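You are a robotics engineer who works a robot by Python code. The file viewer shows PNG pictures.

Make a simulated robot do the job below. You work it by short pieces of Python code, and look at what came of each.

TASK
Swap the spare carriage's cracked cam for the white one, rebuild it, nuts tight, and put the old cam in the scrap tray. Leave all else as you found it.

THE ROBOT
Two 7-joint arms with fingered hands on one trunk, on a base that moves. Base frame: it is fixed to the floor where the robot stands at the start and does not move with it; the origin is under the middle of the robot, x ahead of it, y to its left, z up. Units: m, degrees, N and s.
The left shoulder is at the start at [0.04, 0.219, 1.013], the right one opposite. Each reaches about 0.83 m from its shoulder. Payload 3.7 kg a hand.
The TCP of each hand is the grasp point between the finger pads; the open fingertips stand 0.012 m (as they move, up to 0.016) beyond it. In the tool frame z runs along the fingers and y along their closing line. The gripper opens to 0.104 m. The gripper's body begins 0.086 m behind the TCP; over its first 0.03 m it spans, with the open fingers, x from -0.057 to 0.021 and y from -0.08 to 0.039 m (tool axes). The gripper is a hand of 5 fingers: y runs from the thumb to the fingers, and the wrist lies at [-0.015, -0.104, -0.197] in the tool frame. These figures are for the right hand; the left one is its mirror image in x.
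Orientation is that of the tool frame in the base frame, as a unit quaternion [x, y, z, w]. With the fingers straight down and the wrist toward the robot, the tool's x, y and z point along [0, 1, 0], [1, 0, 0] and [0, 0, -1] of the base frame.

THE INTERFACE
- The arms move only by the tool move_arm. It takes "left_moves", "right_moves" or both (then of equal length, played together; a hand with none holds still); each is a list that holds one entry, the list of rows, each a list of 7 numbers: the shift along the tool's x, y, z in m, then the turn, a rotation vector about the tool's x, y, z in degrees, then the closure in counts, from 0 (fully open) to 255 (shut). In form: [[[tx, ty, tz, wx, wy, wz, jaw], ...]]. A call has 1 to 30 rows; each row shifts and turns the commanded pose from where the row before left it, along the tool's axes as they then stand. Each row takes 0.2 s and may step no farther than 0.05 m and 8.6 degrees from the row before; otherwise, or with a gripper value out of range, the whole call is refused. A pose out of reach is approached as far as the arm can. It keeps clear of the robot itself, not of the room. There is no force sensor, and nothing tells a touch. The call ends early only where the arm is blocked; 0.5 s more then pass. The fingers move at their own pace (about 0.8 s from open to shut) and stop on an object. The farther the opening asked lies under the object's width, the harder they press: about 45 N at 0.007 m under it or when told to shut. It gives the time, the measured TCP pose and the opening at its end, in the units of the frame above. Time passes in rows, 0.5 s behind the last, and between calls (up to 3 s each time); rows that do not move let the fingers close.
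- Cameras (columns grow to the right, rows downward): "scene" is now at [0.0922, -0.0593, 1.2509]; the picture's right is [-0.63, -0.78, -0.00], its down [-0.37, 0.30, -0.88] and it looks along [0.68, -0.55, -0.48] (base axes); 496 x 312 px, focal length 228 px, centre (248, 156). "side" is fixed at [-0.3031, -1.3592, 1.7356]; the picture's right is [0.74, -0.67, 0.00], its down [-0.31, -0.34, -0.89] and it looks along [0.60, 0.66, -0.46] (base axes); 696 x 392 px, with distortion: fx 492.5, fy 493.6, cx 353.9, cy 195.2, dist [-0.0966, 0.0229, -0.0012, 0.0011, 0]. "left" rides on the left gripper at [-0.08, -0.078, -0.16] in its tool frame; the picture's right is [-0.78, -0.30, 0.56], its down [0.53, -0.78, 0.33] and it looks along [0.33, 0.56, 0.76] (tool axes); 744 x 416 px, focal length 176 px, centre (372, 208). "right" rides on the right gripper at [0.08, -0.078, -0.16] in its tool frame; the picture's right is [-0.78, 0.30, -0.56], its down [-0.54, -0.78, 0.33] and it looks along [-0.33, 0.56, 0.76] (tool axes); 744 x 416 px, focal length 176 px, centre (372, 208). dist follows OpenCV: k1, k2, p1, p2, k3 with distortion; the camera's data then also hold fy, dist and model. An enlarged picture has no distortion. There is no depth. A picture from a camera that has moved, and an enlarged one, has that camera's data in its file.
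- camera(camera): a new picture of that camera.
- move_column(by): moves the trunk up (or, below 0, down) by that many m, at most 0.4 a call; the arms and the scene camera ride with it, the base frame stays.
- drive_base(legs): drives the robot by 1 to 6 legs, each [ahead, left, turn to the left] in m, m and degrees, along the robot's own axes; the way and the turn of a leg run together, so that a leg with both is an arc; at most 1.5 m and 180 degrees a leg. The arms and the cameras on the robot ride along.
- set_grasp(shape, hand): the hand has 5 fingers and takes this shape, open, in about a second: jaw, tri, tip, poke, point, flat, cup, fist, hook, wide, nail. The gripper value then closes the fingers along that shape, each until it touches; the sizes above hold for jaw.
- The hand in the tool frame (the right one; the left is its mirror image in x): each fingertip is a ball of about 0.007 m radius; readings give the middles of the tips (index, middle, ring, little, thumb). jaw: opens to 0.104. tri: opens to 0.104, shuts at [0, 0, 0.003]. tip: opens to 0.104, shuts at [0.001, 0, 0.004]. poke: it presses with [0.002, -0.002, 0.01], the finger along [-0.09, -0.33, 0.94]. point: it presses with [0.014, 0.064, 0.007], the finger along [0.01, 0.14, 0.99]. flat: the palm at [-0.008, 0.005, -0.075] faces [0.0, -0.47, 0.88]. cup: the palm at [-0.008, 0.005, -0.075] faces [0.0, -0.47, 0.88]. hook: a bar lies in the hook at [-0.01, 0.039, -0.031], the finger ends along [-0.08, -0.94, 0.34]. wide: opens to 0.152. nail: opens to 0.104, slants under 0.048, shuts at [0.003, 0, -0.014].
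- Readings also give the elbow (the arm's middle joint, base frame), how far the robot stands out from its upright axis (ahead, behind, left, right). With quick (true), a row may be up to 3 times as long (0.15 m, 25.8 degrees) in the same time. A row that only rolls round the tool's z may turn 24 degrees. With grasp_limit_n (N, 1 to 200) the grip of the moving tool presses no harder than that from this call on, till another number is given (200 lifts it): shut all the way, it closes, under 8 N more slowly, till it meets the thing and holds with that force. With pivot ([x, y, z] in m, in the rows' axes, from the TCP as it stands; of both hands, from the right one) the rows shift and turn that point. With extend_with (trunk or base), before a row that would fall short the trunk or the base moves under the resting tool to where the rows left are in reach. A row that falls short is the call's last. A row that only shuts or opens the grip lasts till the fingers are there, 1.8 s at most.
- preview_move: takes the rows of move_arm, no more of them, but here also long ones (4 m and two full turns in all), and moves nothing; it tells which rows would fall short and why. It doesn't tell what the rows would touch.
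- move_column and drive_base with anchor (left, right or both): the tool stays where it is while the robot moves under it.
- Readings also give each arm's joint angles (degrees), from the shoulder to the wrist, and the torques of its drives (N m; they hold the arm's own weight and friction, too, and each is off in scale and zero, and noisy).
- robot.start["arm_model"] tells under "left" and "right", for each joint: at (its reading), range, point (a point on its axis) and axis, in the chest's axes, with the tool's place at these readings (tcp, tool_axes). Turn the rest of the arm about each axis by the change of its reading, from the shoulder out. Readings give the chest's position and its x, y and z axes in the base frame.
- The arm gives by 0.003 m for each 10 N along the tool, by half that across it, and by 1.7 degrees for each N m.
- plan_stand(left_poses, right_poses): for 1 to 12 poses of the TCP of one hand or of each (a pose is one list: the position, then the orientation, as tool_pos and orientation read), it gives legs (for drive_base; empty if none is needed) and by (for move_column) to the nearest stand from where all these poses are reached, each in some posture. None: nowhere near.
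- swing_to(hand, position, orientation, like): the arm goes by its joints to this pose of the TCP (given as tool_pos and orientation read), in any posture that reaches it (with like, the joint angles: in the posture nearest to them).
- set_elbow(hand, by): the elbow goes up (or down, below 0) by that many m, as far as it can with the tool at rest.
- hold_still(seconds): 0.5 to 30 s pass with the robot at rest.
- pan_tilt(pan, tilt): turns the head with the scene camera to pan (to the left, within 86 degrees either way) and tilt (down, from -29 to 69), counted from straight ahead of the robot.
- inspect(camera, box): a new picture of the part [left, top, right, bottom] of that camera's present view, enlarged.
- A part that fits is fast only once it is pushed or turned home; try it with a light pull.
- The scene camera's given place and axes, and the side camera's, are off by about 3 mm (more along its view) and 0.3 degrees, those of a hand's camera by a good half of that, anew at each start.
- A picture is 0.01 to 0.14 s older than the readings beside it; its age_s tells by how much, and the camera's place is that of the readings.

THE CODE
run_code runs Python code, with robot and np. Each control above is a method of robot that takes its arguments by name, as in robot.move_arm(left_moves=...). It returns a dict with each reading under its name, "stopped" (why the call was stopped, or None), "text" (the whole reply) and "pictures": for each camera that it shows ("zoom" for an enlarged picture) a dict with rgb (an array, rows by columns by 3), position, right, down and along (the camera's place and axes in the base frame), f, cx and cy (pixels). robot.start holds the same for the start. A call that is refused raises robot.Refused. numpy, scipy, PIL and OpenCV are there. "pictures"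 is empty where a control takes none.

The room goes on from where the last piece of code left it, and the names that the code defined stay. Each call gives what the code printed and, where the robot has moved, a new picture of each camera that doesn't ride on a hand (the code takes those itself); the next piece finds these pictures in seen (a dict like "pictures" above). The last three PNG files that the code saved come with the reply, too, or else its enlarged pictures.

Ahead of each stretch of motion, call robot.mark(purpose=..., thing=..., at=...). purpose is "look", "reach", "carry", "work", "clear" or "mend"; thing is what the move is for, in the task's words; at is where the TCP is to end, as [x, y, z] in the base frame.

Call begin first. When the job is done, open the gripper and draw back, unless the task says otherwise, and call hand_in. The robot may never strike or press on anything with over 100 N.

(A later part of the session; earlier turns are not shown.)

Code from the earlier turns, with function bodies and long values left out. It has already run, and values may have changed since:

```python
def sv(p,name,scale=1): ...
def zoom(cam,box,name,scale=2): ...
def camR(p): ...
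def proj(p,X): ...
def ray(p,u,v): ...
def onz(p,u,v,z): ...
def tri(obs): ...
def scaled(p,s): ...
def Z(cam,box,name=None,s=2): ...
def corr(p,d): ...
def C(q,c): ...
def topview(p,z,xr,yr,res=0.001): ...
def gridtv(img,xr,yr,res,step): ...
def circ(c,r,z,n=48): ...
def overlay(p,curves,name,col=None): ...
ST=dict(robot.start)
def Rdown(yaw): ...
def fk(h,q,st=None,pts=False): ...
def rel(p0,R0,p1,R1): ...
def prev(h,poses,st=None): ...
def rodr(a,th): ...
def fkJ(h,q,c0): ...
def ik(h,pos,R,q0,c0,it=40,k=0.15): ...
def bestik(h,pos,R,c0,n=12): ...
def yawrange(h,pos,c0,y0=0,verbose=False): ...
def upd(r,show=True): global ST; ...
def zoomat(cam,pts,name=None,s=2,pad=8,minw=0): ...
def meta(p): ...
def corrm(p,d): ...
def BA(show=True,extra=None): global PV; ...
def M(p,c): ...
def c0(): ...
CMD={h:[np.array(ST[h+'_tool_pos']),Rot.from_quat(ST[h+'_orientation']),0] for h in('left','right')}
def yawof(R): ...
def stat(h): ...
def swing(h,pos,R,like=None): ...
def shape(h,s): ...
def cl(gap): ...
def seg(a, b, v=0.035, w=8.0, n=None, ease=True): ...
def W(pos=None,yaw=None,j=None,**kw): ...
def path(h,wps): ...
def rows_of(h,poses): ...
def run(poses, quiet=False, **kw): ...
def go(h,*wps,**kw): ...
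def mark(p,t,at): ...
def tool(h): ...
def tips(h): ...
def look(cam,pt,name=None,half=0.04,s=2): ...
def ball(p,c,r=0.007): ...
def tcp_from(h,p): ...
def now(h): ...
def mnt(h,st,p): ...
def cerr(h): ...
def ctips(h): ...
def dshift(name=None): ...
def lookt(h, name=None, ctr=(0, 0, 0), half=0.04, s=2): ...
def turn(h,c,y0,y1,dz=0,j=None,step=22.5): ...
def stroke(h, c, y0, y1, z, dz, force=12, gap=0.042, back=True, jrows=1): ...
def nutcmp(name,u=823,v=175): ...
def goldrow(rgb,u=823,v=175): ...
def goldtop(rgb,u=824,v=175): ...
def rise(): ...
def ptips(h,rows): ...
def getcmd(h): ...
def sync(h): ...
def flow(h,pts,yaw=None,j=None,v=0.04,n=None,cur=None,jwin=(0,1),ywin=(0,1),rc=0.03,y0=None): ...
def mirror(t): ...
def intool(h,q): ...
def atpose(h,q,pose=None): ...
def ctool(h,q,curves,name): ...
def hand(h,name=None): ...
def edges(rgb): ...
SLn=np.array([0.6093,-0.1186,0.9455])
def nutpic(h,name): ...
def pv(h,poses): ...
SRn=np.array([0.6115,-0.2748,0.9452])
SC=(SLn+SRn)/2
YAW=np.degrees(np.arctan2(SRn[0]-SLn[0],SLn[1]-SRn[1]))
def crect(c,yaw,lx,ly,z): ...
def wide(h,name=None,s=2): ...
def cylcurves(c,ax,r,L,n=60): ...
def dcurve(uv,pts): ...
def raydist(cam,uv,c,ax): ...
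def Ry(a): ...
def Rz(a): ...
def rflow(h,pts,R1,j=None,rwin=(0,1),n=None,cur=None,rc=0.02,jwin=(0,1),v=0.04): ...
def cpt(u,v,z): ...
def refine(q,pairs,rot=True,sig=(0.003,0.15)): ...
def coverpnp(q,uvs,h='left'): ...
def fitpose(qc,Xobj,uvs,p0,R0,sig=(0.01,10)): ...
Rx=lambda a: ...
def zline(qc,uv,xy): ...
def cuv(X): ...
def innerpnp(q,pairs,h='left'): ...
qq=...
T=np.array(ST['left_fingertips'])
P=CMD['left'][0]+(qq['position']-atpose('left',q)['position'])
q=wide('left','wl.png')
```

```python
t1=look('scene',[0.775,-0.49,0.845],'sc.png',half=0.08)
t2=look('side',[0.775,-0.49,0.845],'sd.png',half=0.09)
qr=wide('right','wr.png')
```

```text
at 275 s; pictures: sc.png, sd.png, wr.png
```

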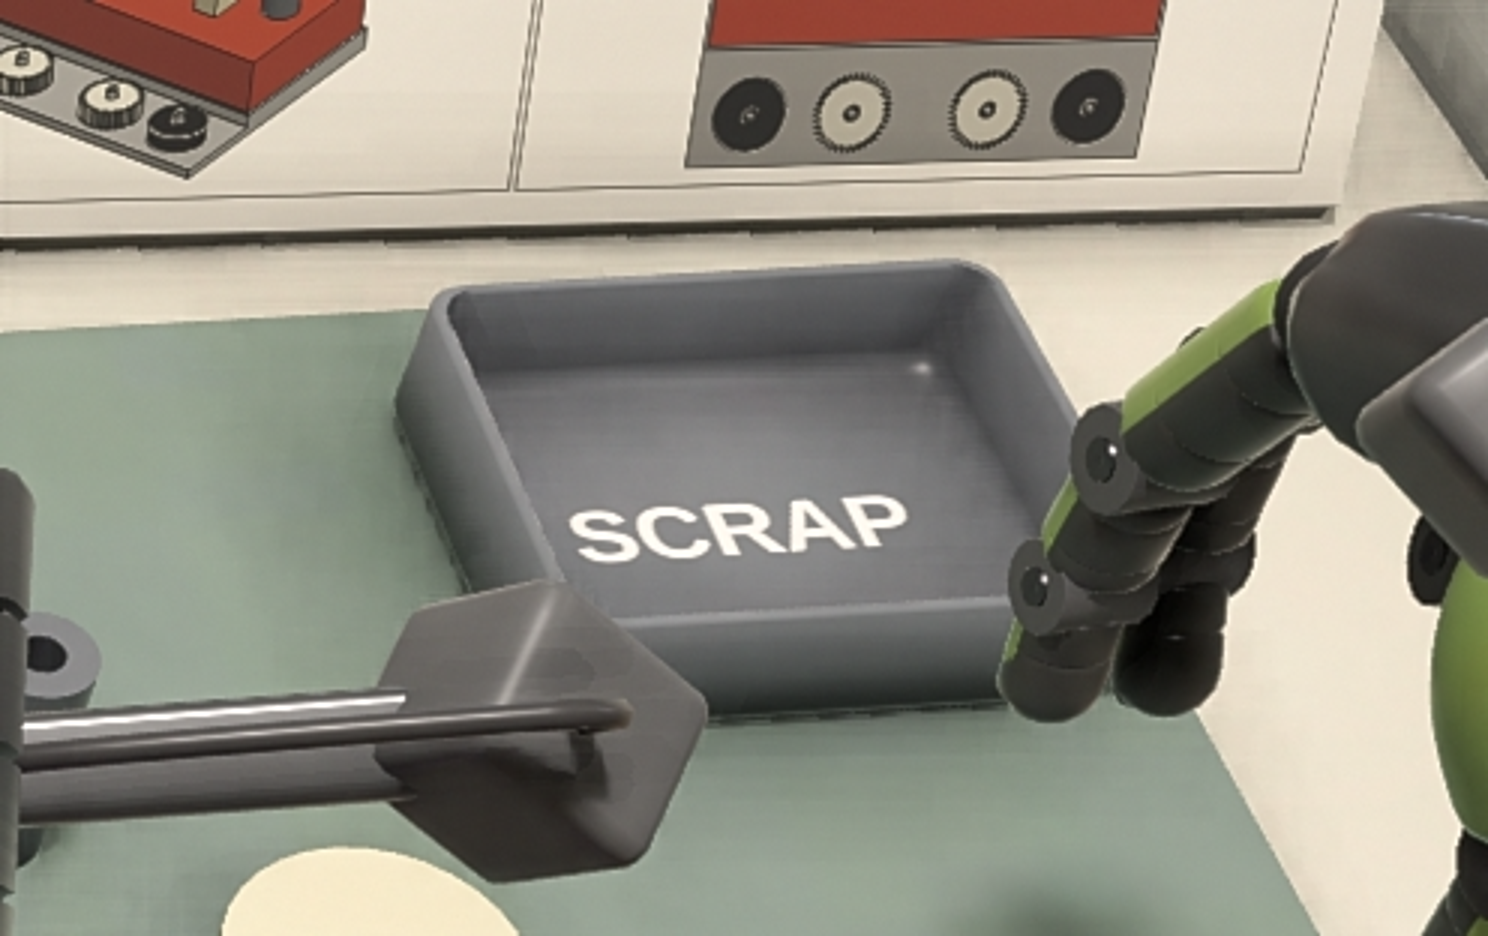

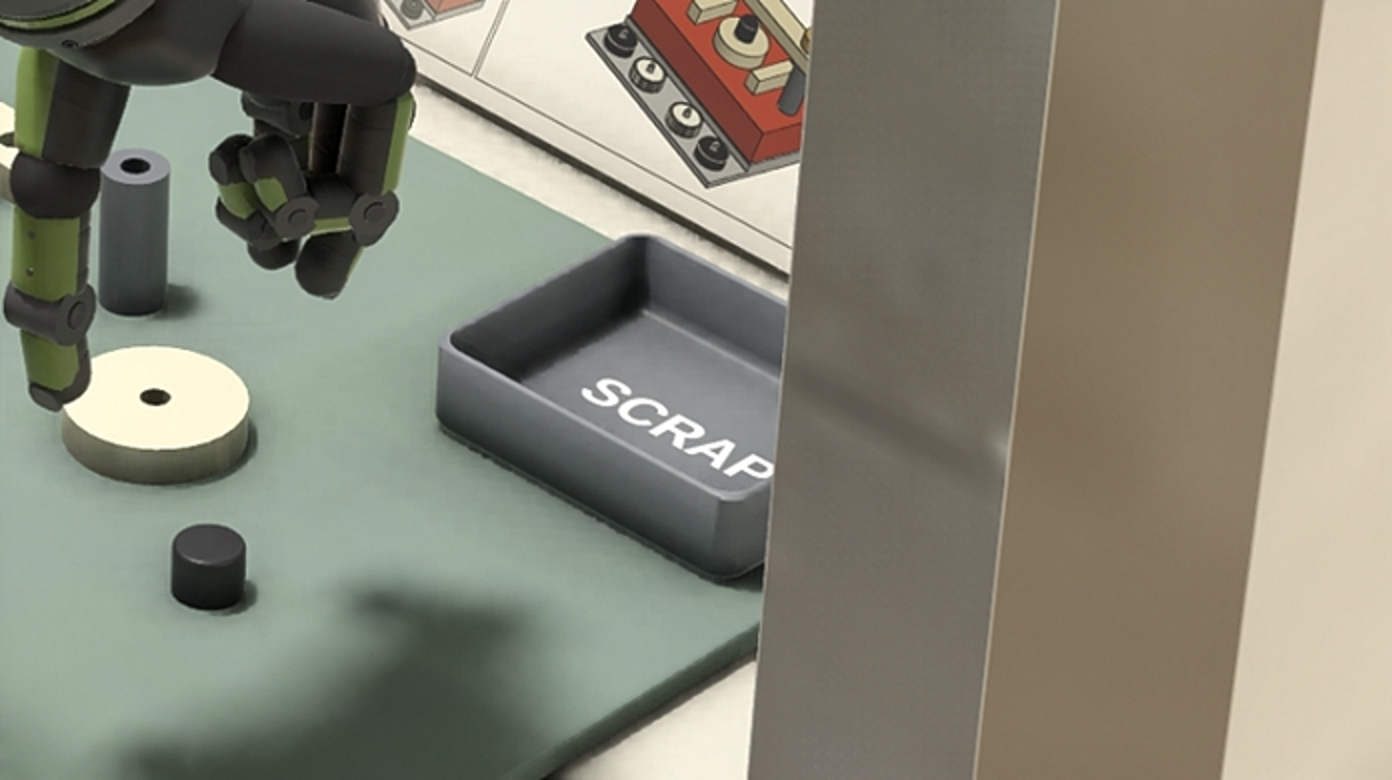

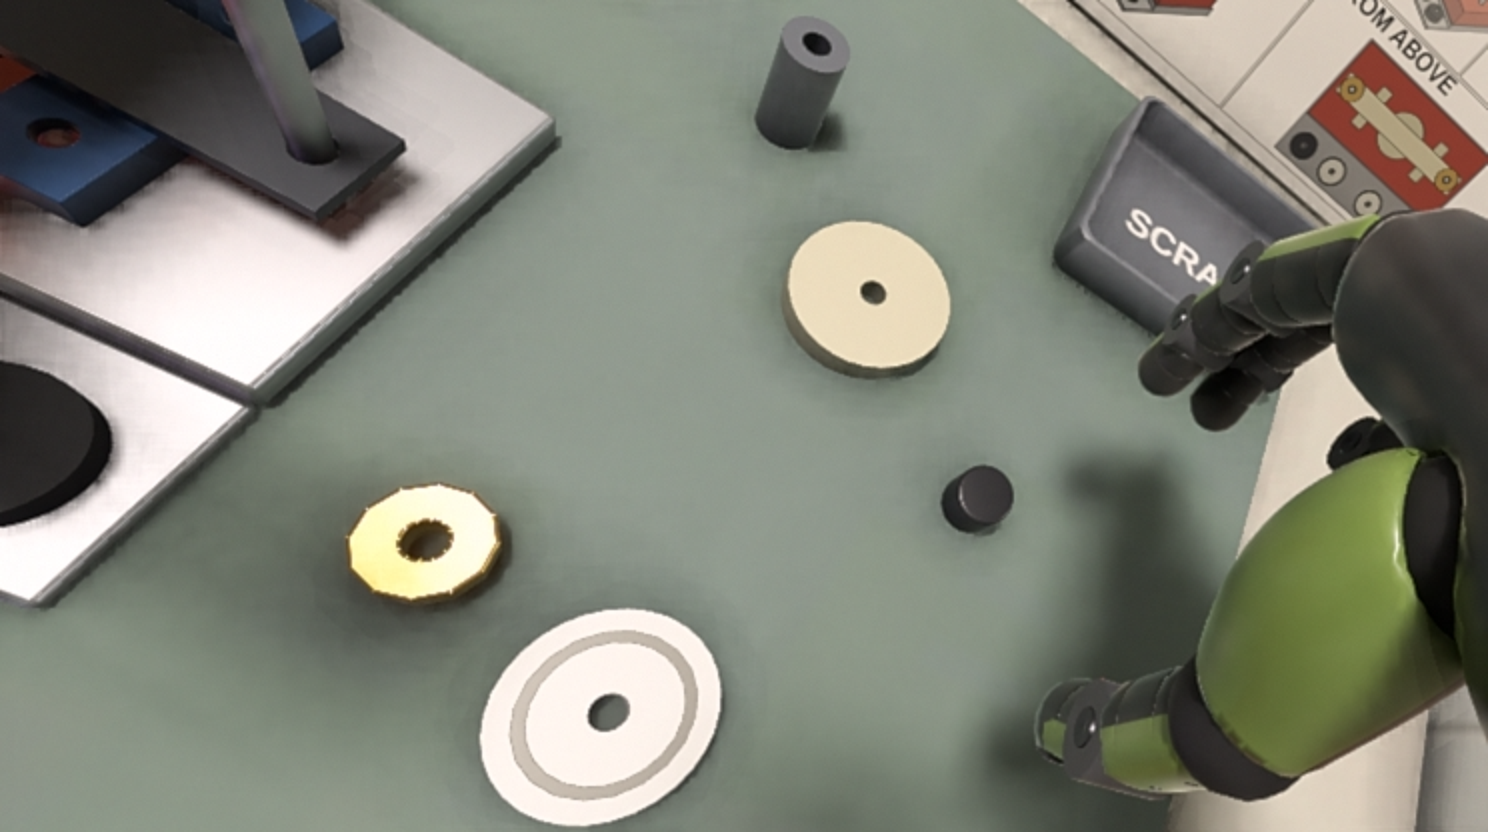

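```python
b1=onz(t2,440,428,0.831); b2=onz(t2,722,578,0.831); print(b1,b2,zline(t2,(442,347),b1),zline(t2,(724,500),b2))
for z in (0.857,0.860):
    print('z',z)
    for nm,uv in [('back outer L',(480,285)),('back outer R',(930,259)),('back inner L',(490,295)),('back inner R',(920,269)),('front inner',(650,619)),('front inner',(1000,597)),('front outer',(660,631)),('front outer',(1000,609)),('left outer',(436,330)),('left outer',(535,560)),('left inner',(455,330)),('left inner',(555,560)),('right outer',(1015,305)),('right outer',(1070,410))]:
        print(' ',nm,np.round(onz(t1,*uv,z),4))
    for nm,uv in [('S front outer',(470,364)),('S front outer',(690,490)),('S front inner',(480,358)),('S front inner',(700,482)),('S left outer',(470,320)),('S left outer',(610,241)),('S back outer',(680,242)),('S back outer',(780,291))]:
        print(' ',nm,np.round(onz(t2,*uv,z),4))
print('front bottom',np.round(onz(t1,720,718,0.831),4),np.round(onz(t1,1000,700,0.831),4))
print('board foot',np.round(onz(t1,20,248,0.828),4),np.round(onz(t1,1330,220,0.828),4))
print('floor back edge',np.round(onz(t1,500,368,0.834),4),np.round(onz(t1,900,347,0.834),4))
```

```text
[ 0.72980689 -0.44479595  0.831     ] [ 0.73314024 -0.54514487  0.831     ] (np.float64(0.8576884614393886), np.float64(0.0006530919045195324)) (np.float64(0.8559590115133119), np.float64(0.0011428764561350249))
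z 0.857
  back outer L [ 0.8181 -0.4513  0.857 ]
  back outer R [ 0.8192 -0.5381  0.857 ]
  back inner L [ 0.8152 -0.4524  0.857 ]
  back inner R [ 0.8166 -0.5352  0.857 ]
  front inner [ 0.7306 -0.4556  0.857 ]
  front inner [ 0.7315 -0.5187  0.857 ]
  front outer [ 0.7276 -0.4564  0.857 ]
  front outer [ 0.7287 -0.5176  0.857 ]
  left outer [ 0.8064 -0.4395  0.857 ]
  left outer [ 0.7463 -0.4398  0.857 ]
  left inner [ 0.8062 -0.443   0.857 ]
  left inner [ 0.746  -0.4434  0.857 ]
  right outer [ 0.8055 -0.5494  0.857 ]
  right outer [ 0.7771 -0.5489  0.857 ]
  S front outer [ 0.7296 -0.4547  0.857 ]
  S front outer [ 0.728  -0.5361  0.857 ]
  S front inner [ 0.7339 -0.4545  0.857 ]
  S front inner [ 0.7329 -0.5353  0.857 ]
  S left outer [ 0.7462 -0.4392  0.857 ]
  S left outer [ 0.8069 -0.4372  0.857 ]
  S back outer [ 0.8214 -0.4509  0.857 ]
  S back outer [ 0.8225 -0.4871  0.857 ]
z 0.86
  back outer L [ 0.8147 -0.4494  0.86  ]
  back outer R [ 0.8159 -0.5357  0.86  ]
  back inner L [ 0.8119 -0.4504  0.86  ]
  back inner R [ 0.8133 -0.5328  0.86  ]
  front inner [ 0.7278 -0.4536  0.86  ]
  front inner [ 0.7287 -0.5164  0.86  ]
  front outer [ 0.7248 -0.4544  0.86  ]
  front outer [ 0.7259 -0.5153  0.86  ]
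  left outer [ 0.8032 -0.4376  0.86  ]
  left outer [ 0.7434 -0.438   0.86  ]
  left inner [ 0.8029 -0.4412  0.86  ]
  left inner [ 0.7431 -0.4415  0.86  ]
  right outer [ 0.8023 -0.5469  0.86  ]
  right outer [ 0.774  -0.5464  0.86  ]
  S front outer [ 0.7261 -0.4578  0.86  ]
  S front outer [ 0.7245 -0.5389  0.86  ]
  S front inner [ 0.7304 -0.4575  0.86  ]
  S front inner [ 0.7294 -0.5381  0.86  ]
  S left outer [ 0.7426 -0.4424  0.86  ]
  S left outer [ 0.8031 -0.4403  0.86  ]
  S back outer [ 0.8175 -0.454   0.86  ]
  S back outer [ 0.8187 -0.4901  0.86  ]
front bottom [ 0.7298 -0.4772  0.831 ] [ 0.7306 -0.5292  0.831 ]
board foot [ 0.8673 -0.3815  0.828 ] [ 0.857  -0.6458  0.828 ]
floor back edge [ 0.8199 -0.463   0.834 ] [ 0.8202 -0.5419  0.834 ]
at 275 s; pictures: none, as the robot has not moved
```

```python
sync('left'); sync('right')
TRAY=np.array([0.774,-0.4945]); 
mark('reach','old cam (with the strip lying on it)',[SC[0]+0.001,SC[1],0.874])
pl=flow('left',[[0.608,-0.215,0.95],[0.603,-0.18,0.982],[0.565,-0.03,0.978],[0.5465,0.0665,0.945],[0.5465,0.0665,0.905]],yaw=0,j=cl(0.06),jwin=(0.3,0.9))
pr=flow('right',[[0.603,-0.40,0.975],[SC[0],SC[1]-0.035,0.978],[SC[0]+0.001,SC[1],0.94],[SC[0]+0.001,SC[1],0.874]],yaw=YAW,j=cl(0.062),n=len(pl))
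pr=[list(CMD['right'])]*2+pr
pl=pl+[pl[-1]]*2
for a,b in zip(pl,pr): print(np.round(a[0],3),np.round(b[0],3),round(a[0][1]-b[0][1],3))
print(pv('left',pl),pv('right',pr))
```

```text
left cmd [ 0.6094 -0.22    0.8841] diff mm [-0.19  0.05  0.07] rot [-0.01  0.03 -0.01] rms 0.24
  tips [[-1.0, 10.1, 4.1], [8.8, -3.8, -48.0], [25.0, -7.0, -55.1], [36.0, -8.1, -61.9], [-0.2, -8.9, 3.0]]
right cmd [ 0.5999 -0.4701  0.9351] diff mm [-0.07 -0.06  0.11] rot [-0.    0.05  0.05] rms 0.22
  tips [[9.2, 41.9, 3.9], [-8.8, 41.8, 4.0], [-24.8, -7.1, -54.9], [-35.8, -8.1, -61.9], [0.3, -43.2, 3.0]]
[ 0.609 -0.219  0.898] [ 0.6   -0.47   0.935] 0.251
[ 0.609 -0.217  0.918] [ 0.6   -0.47   0.935] 0.253
[ 0.608 -0.212  0.944] [ 0.6   -0.459  0.941] 0.247
[ 0.605 -0.194  0.968] [ 0.601 -0.443  0.95 ] 0.249
[ 0.599 -0.164  0.981] [ 0.602 -0.423  0.962] 0.259
[ 0.59  -0.128  0.981] [ 0.603 -0.397  0.972] 0.268
[ 0.581 -0.092  0.98 ] [ 0.604 -0.366  0.976] 0.274
[ 0.571 -0.055  0.979] [ 0.606 -0.333  0.976] 0.278
[ 0.563 -0.02   0.974] [ 0.607 -0.3    0.977] 0.279
[0.557 0.012 0.964] [ 0.609 -0.266  0.977] 0.278
[0.552 0.04  0.954] [ 0.61  -0.234  0.973] 0.274
[0.548 0.06  0.938] [ 0.611 -0.21   0.954] 0.27
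[0.547 0.066 0.919] [ 0.611 -0.199  0.928] 0.265
[0.546 0.066 0.905] [ 0.611 -0.197  0.905] 0.263
[0.546 0.066 0.905] [ 0.611 -0.197  0.886] 0.263
[0.546 0.066 0.905] [ 0.611 -0.197  0.874] 0.263
right right hand would fall short: row 12, 13, 14, 15, 16 (row 12: the arm would meet the other arm; short by 0.03 m and 0.0 degrees; the last pose is in reach with the trunk moved by -0.25 m; with extend_with the robot looks for a place from which the rows are in reach)
right fingertips at the last pose, as now bent (base frame): [[0.653, -0.187, 0.87], [0.654, -0.205, 0.87], [0.605, -0.222, 0.929], [0
True False
at 275 s; pictures: scene, side
```

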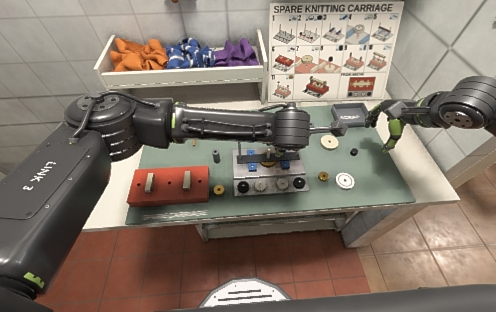

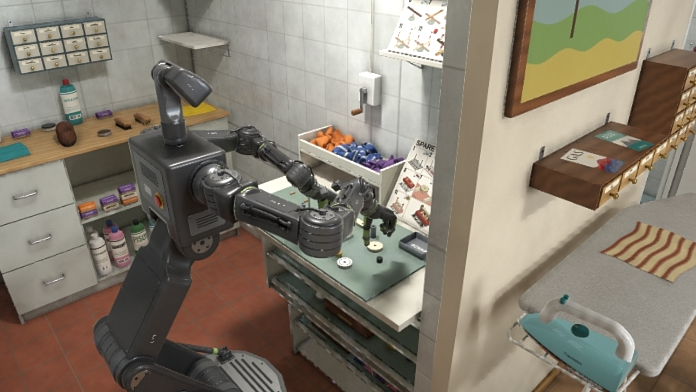

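```python
def pv2(d):
    t=robot.preview_move(**{h+'_moves':[rows_of(h,p)] for h,p in d.items()})['text']; ok='short' not in t
    if not ok: print(t[:500])
    return ok
if pv2({'left':pl,'right':pr}):
    run({'left':pl,'right':pr},grasp_limit_n=14)
    q=wide('right','wr.png'); qh=hand('right','hr.png')
```

```text
left t 279.3 pos [0.5482 0.0651 0.9059] yaw 0.3 err mm [ 1.7 -1.4  0.9] rot [-0.08  0.08  0.32] gap 0.0588 q [79, 56, -95, 136, 39, -80, 86]
   tips [[0.0, 36.4, 4.8], [9.0, -3.7, -46.6], [25.5, -8.3, -53.9], [36.7, -8.6, -62.0], [-0.2, -38.0, 3.0]] tq [10.9, -0.22, 6.23, 0.44, -0.83, 0.08, 0.07]
right t 279.3 pos [ 0.6109 -0.1985  0.8751] yaw 0.6 err mm [-0.5 -1.8  1.1] rot [-0.08  0.08 -0.16] gap 0.0632 q [87, 35, -107, 118, 41, -74, 94]
   tips [[8.2, 38.3, 3.6], [-8.8, 37.9, 3.8], [-24.6, -6.9, -56.2], [-36.0, -8.6, -61.9], [-0.1, -38.8, 2.6]] tq [13.85, 0.2, 5.98, 0.67, -0.78, -0.07, 0.04]
at 279 s; pictures: scene, side, wr.png, hr.png
```

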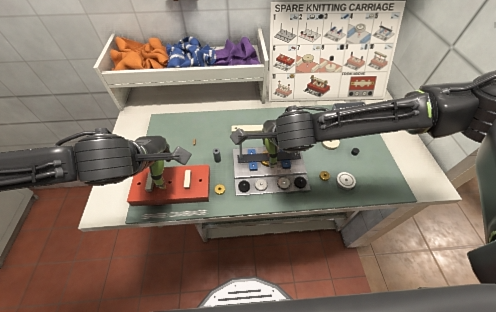

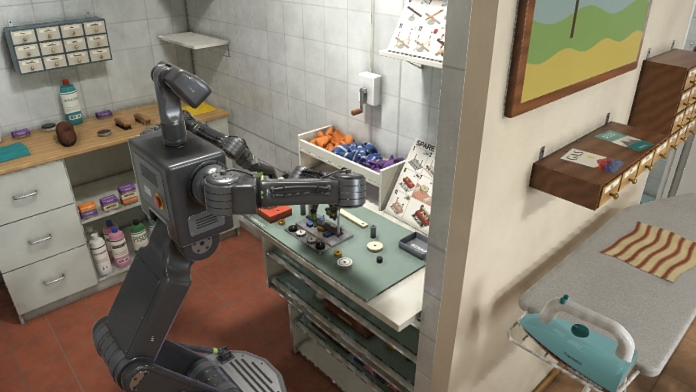

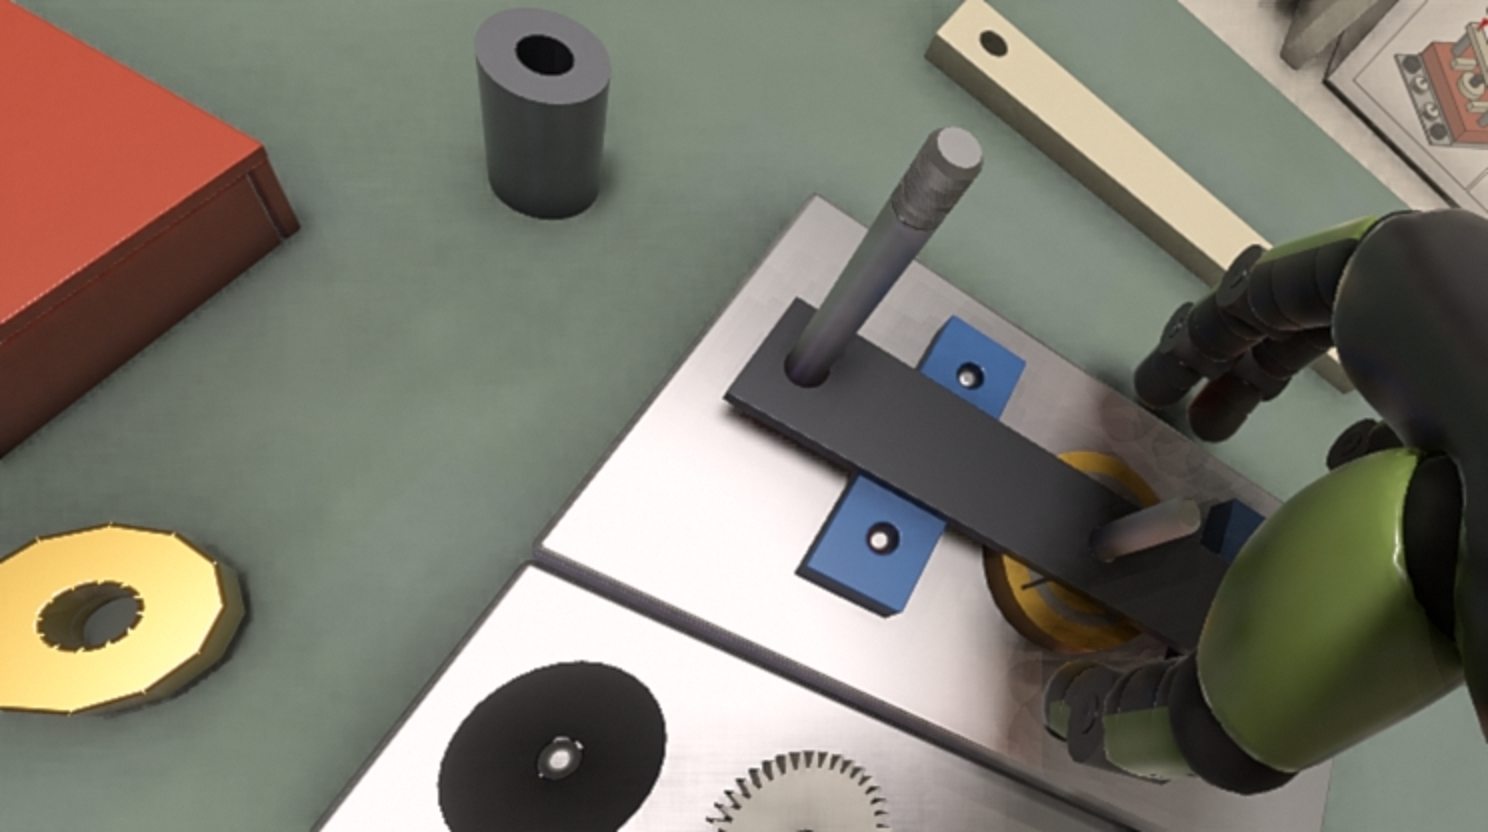

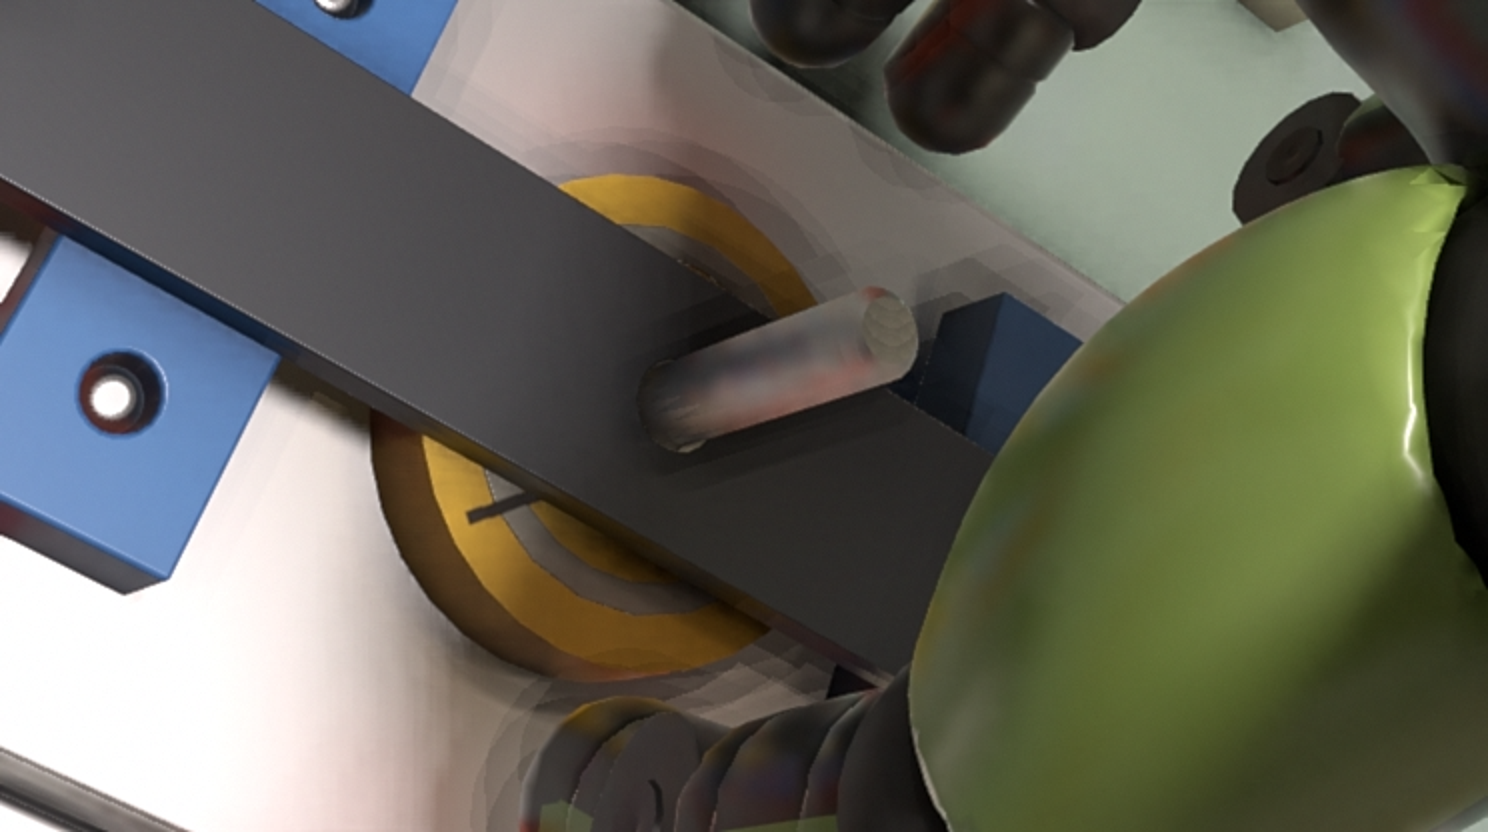

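```python
qq=innerpnp(q,[(np.array(SLn),(959,148)),(np.array([SLn[0],SLn[1],0.860]),(807,367)),(cpt(0,0,0.8944),(1188,516)),(cpt(0.012,0.0878,0.86),(797,297)),(cpt(-0.0132,0.0878,0.86),(724,397)),(cpt(-0.0335,0.0355,0.855),(903,610)),(cpt(0.0335,0.0355,0.855),(1026,364)),(cpt(0.0335,0.0575,0.855),(954,316))],h='right')
P=CMD['right'][0]+(qq['position']-atpose('right',q)['position']); print(np.round(cuv(P),4))
print(ST['chest position'])
```

```text
refine [1.6 0.  0.6] [ 0.07 -0.08 -0.06] res px [ 0.6  0.8 -0.5  1.2  0.7 -1.3 -2.2  3.1  1.4 -3.4 -0.3  1.3  1.4 -0.8
 -1.5 -1.6]
hand true - cmd (mm) [ 0.8 -1.5  0.4] true [ 0.6122 -0.1982  0.8744]
[ 0.0018 -0.0015  0.8744]
[0.1499, -0.1073, 1.1718]
at 279 s; pictures: none, as the robot has not moved
```

```python
mark('reach','old cam',[0.6106,-0.1955,0.853])
go('right',W(d=[-0.0008,0.0012,-0.012],j=cl(0.057),n=1),W(d=[0,0,-0.009],n=1))
q=wide('right','wr.png'); qh=hand('right','hr.png')
```

```text
right t 280.2 pos [ 0.6094 -0.1958  0.8539] yaw 0.6 err mm [-1.2 -0.3  0.9] rot [-0.    0.16 -0.16] gap 0.0559 q [84, 34, -108, 116, 38, -74, 96]
   tips [[7.7, 35.2, 3.5], [-9.3, 35.4, 3.7], [-25.2, -6.9, -55.0], [-36.7, -8.3, -61.3], [0.5, -35.7, 3.5]] tq [13.6, 0.69, 5.79, 1.22, -0.79, -0.11, 0.06]
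at 280 s; pictures: scene, side, wr.png, hr.png
```

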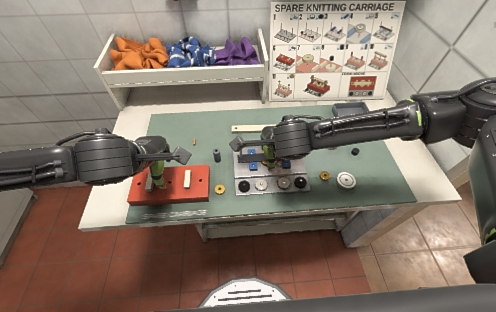

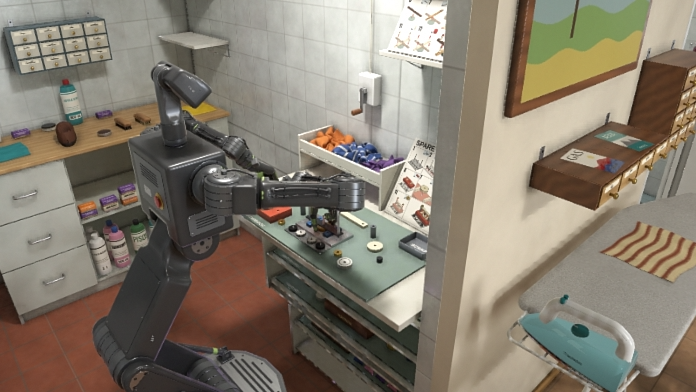

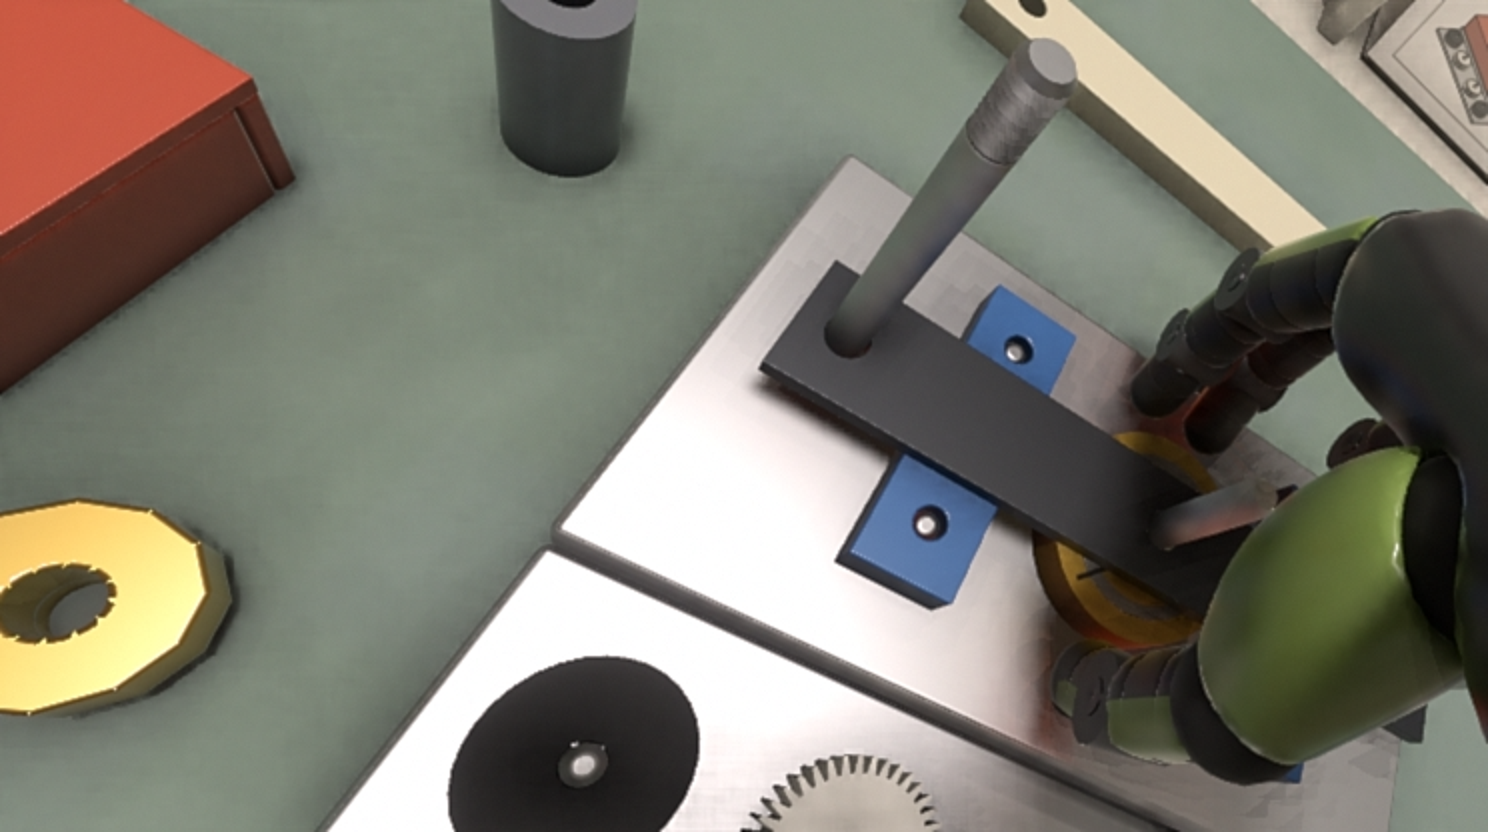

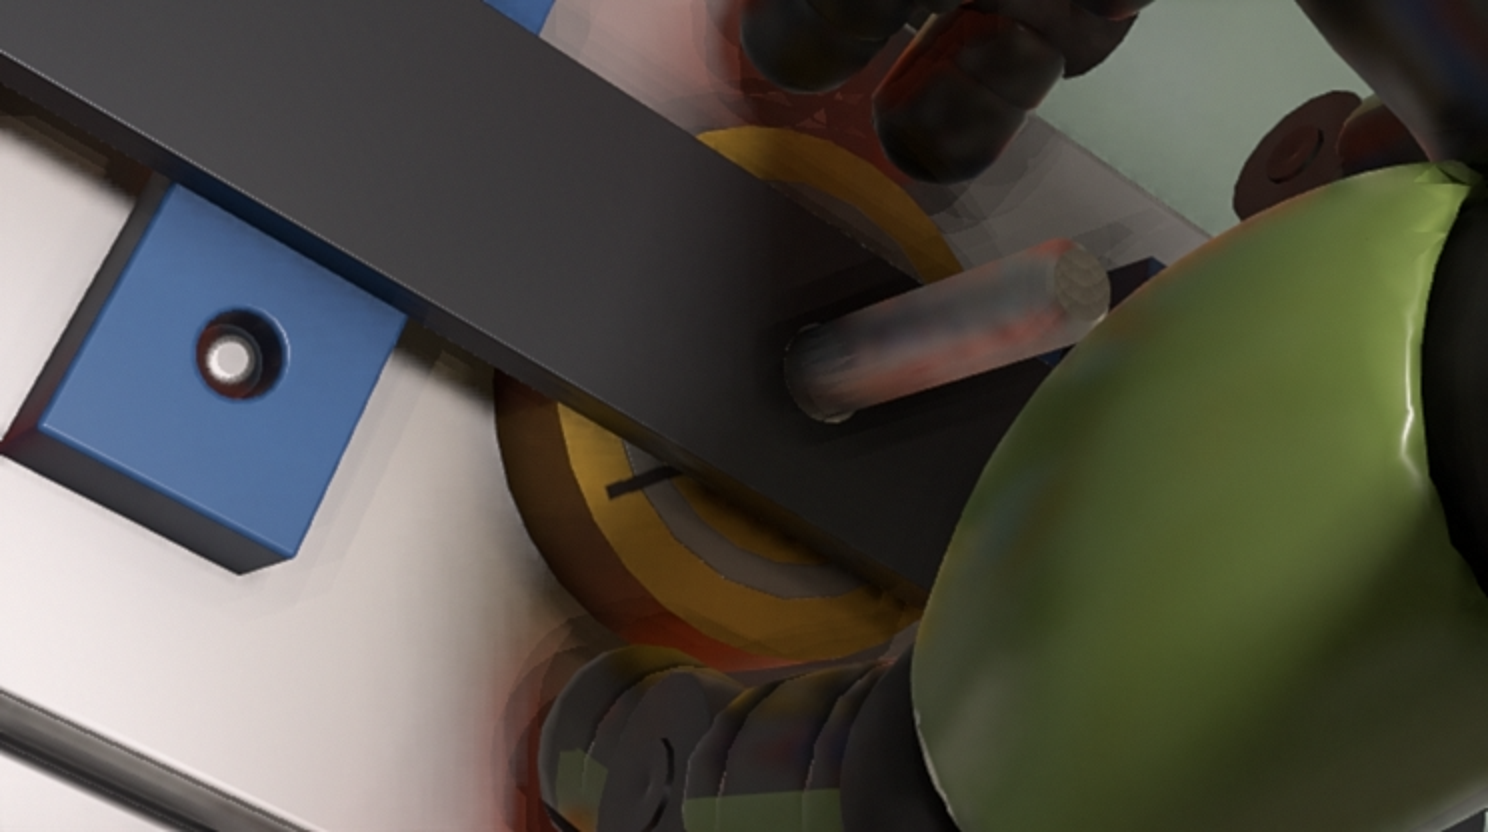

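```python
qq=innerpnp(q,[(np.array(SLn),(1051,63)),(np.array([SLn[0],SLn[1],0.860]),(848,337)),(cpt(0,0,0.8944),(1268,494)),(cpt(0.012,0.0878,0.86),(836,261)),(cpt(-0.0132,0.0878,0.86),(762,365)),(cpt(-0.0335,0.0355,0.855),(953,600)),(cpt(0.0335,0.0355,0.855),(1076,337)),(cpt(0.0335,0.0575,0.855),(1001,286))],h='right')
P=CMD['right'][0]+(qq['position']-atpose('right',q)['position']); print(np.round(cuv(P),4))
```

```text
refine [ 0.5 -1.  -0.2] [ 0.02 -0.11  0.09] res px [ 1.  -0.3  0.5 -0.  -2.6  1.3 -1.3  2.6  0.7 -2.2  1.2  1.3  1.7 -0.2
 -2.  -2.5]
hand true - cmd (mm) [0.8 0.2 0.7] true [ 0.6114 -0.1953  0.8537]
[0.001  0.0014 0.8537]
at 280 s; pictures: none, as the robot has not moved
```

```python
go('right',W(d=[0,-0.001,0],j=255,n=1),W(n=2),grasp_limit_n=14)
QCAM0=hand('right','hr0.png')
mark('carry','old cam (with the strip lying on it)',[0.6106,-0.1965,0.875])
go('right',W(d=[0,0,0.022],n=3))
q=wide('right','wr.png'); qh=hand('right','hr.png')
```

```text
right t 281.3 pos [ 0.6091 -0.1959  0.8525] yaw 0.6 err mm [-1.5  0.6 -0.5] rot [-0.08  0.08 -0.16] gap 0.0407 q [84, 34, -108, 116, 38, -74, 96]
   tips [[8.9, 26.5, 4.3], [-9.2, 27.8, 3.9], [-25.6, -7.0, -55.9], [-36.0, -7.2, -63.6], [0.3, -29.0, 2.7]] tq [13.37, 0.28, 5.79, 1.17, -0.85, -0.08, 0.1]
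right t 282.4 pos [ 0.6109 -0.1966  0.876 ] yaw 0.6 err mm [ 0.3 -0.1  1. ] rot [-0.08  0.08 -0.16] gap 0.039 q [87, 34, -107, 117, 40, -74, 95]
   tips [[9.5, 26.6, 3.4], [-9.3, 26.0, 4.2], [-25.0, -6.1, -64.5], [-35.7, -7.6, -69.5], [0.3, -29.0, 2.7]] tq [14.61, -0.28, 6.94, -0.23, -1.32, 0.27, 0.08]
at 282 s; pictures: scene, side, hr0.png, wr.png, hr.png
```

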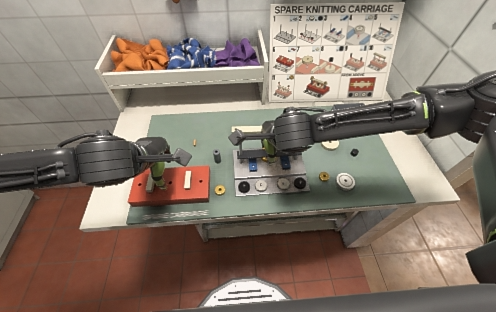

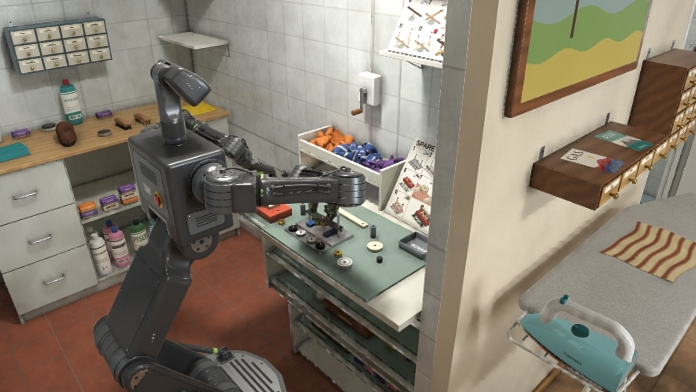

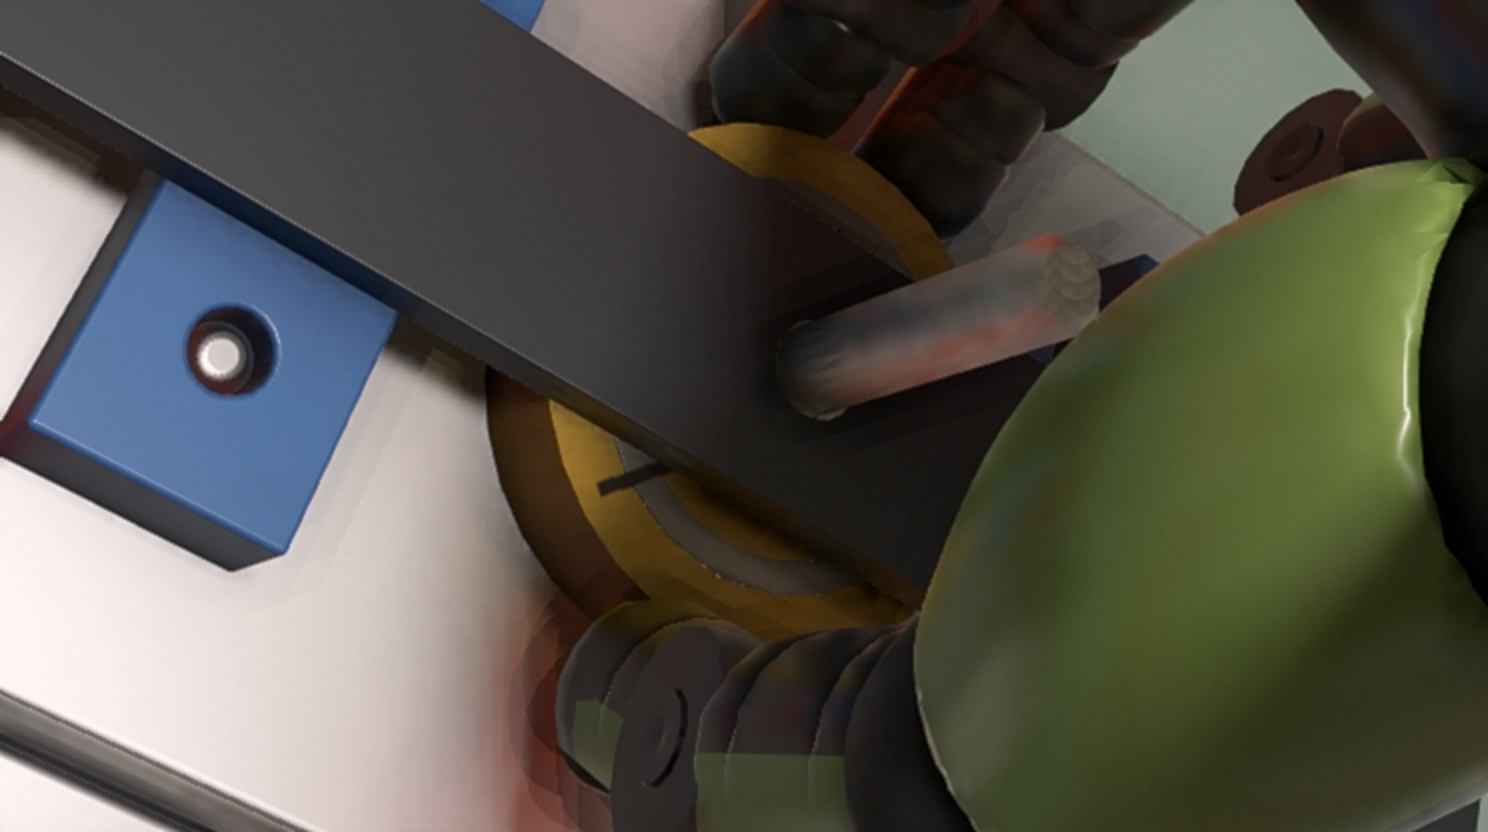

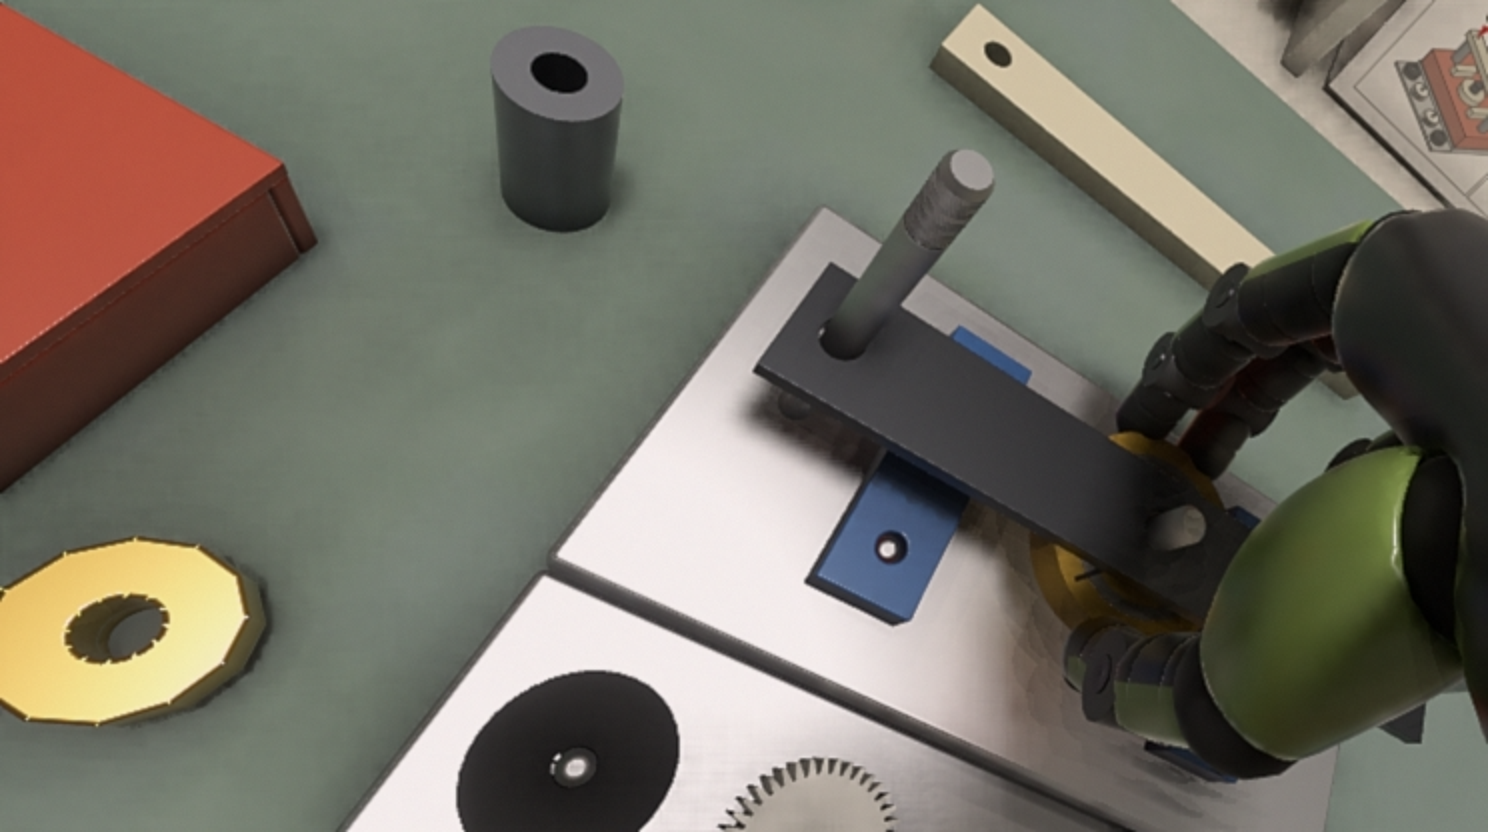

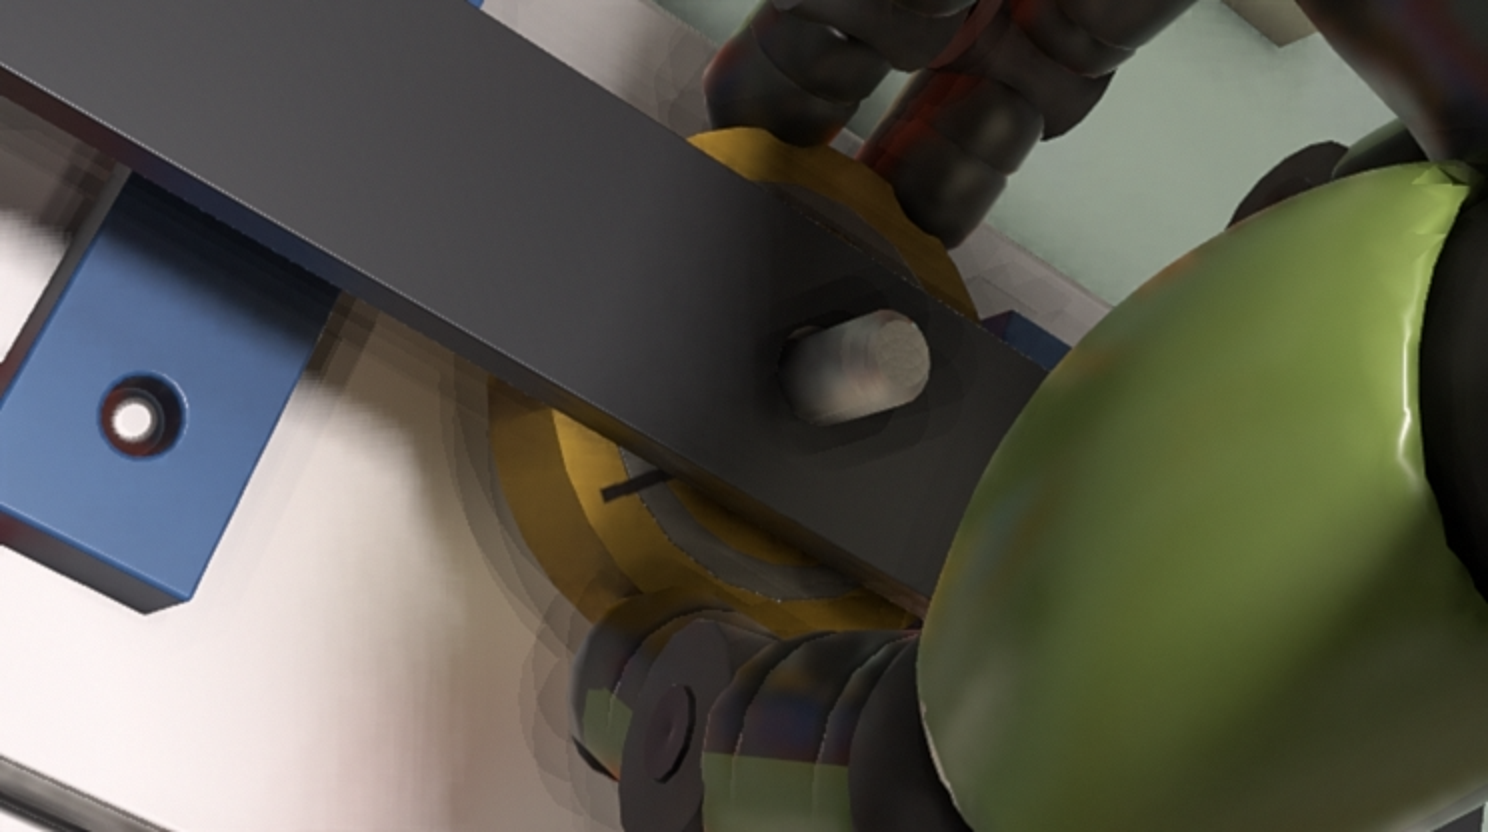

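```python
mark('carry','old cam (with the strip lying on it)',[0.6106,-0.1965,0.970])
go('right',W([0.6106,-0.1965,0.960],n=8),W([0.6106,-0.1965,0.970],n=2))
q=wide('right','wr.png')
s1=look('scene',[0.61,-0.197,0.93],'sc.png',half=0.12)
s2=look('side',[0.61,-0.197,0.92],'sd.png',half=0.11)
```

```text
right t 284.9 pos [ 0.6109 -0.1963  0.9688] yaw 0.6 err mm [ 0.3  0.2 -1.2] rot [-0.    0.16 -0.16] gap 0.0386 q [97, 37, -99, 121, 55, -80, 89]
   tips [[9.5, 26.6, 3.4], [-9.3, 26.0, 4.2], [-24.9, -4.0, -64.9], [-36.7, -6.0, -70.7], [0.3, -29.0, 2.7]] tq [14.78, 0.35, 6.86, -0.25, -0.91, -0.03, 0.01]
at 285 s; pictures: scene, side, wr.png, sc.png, sd.png
```

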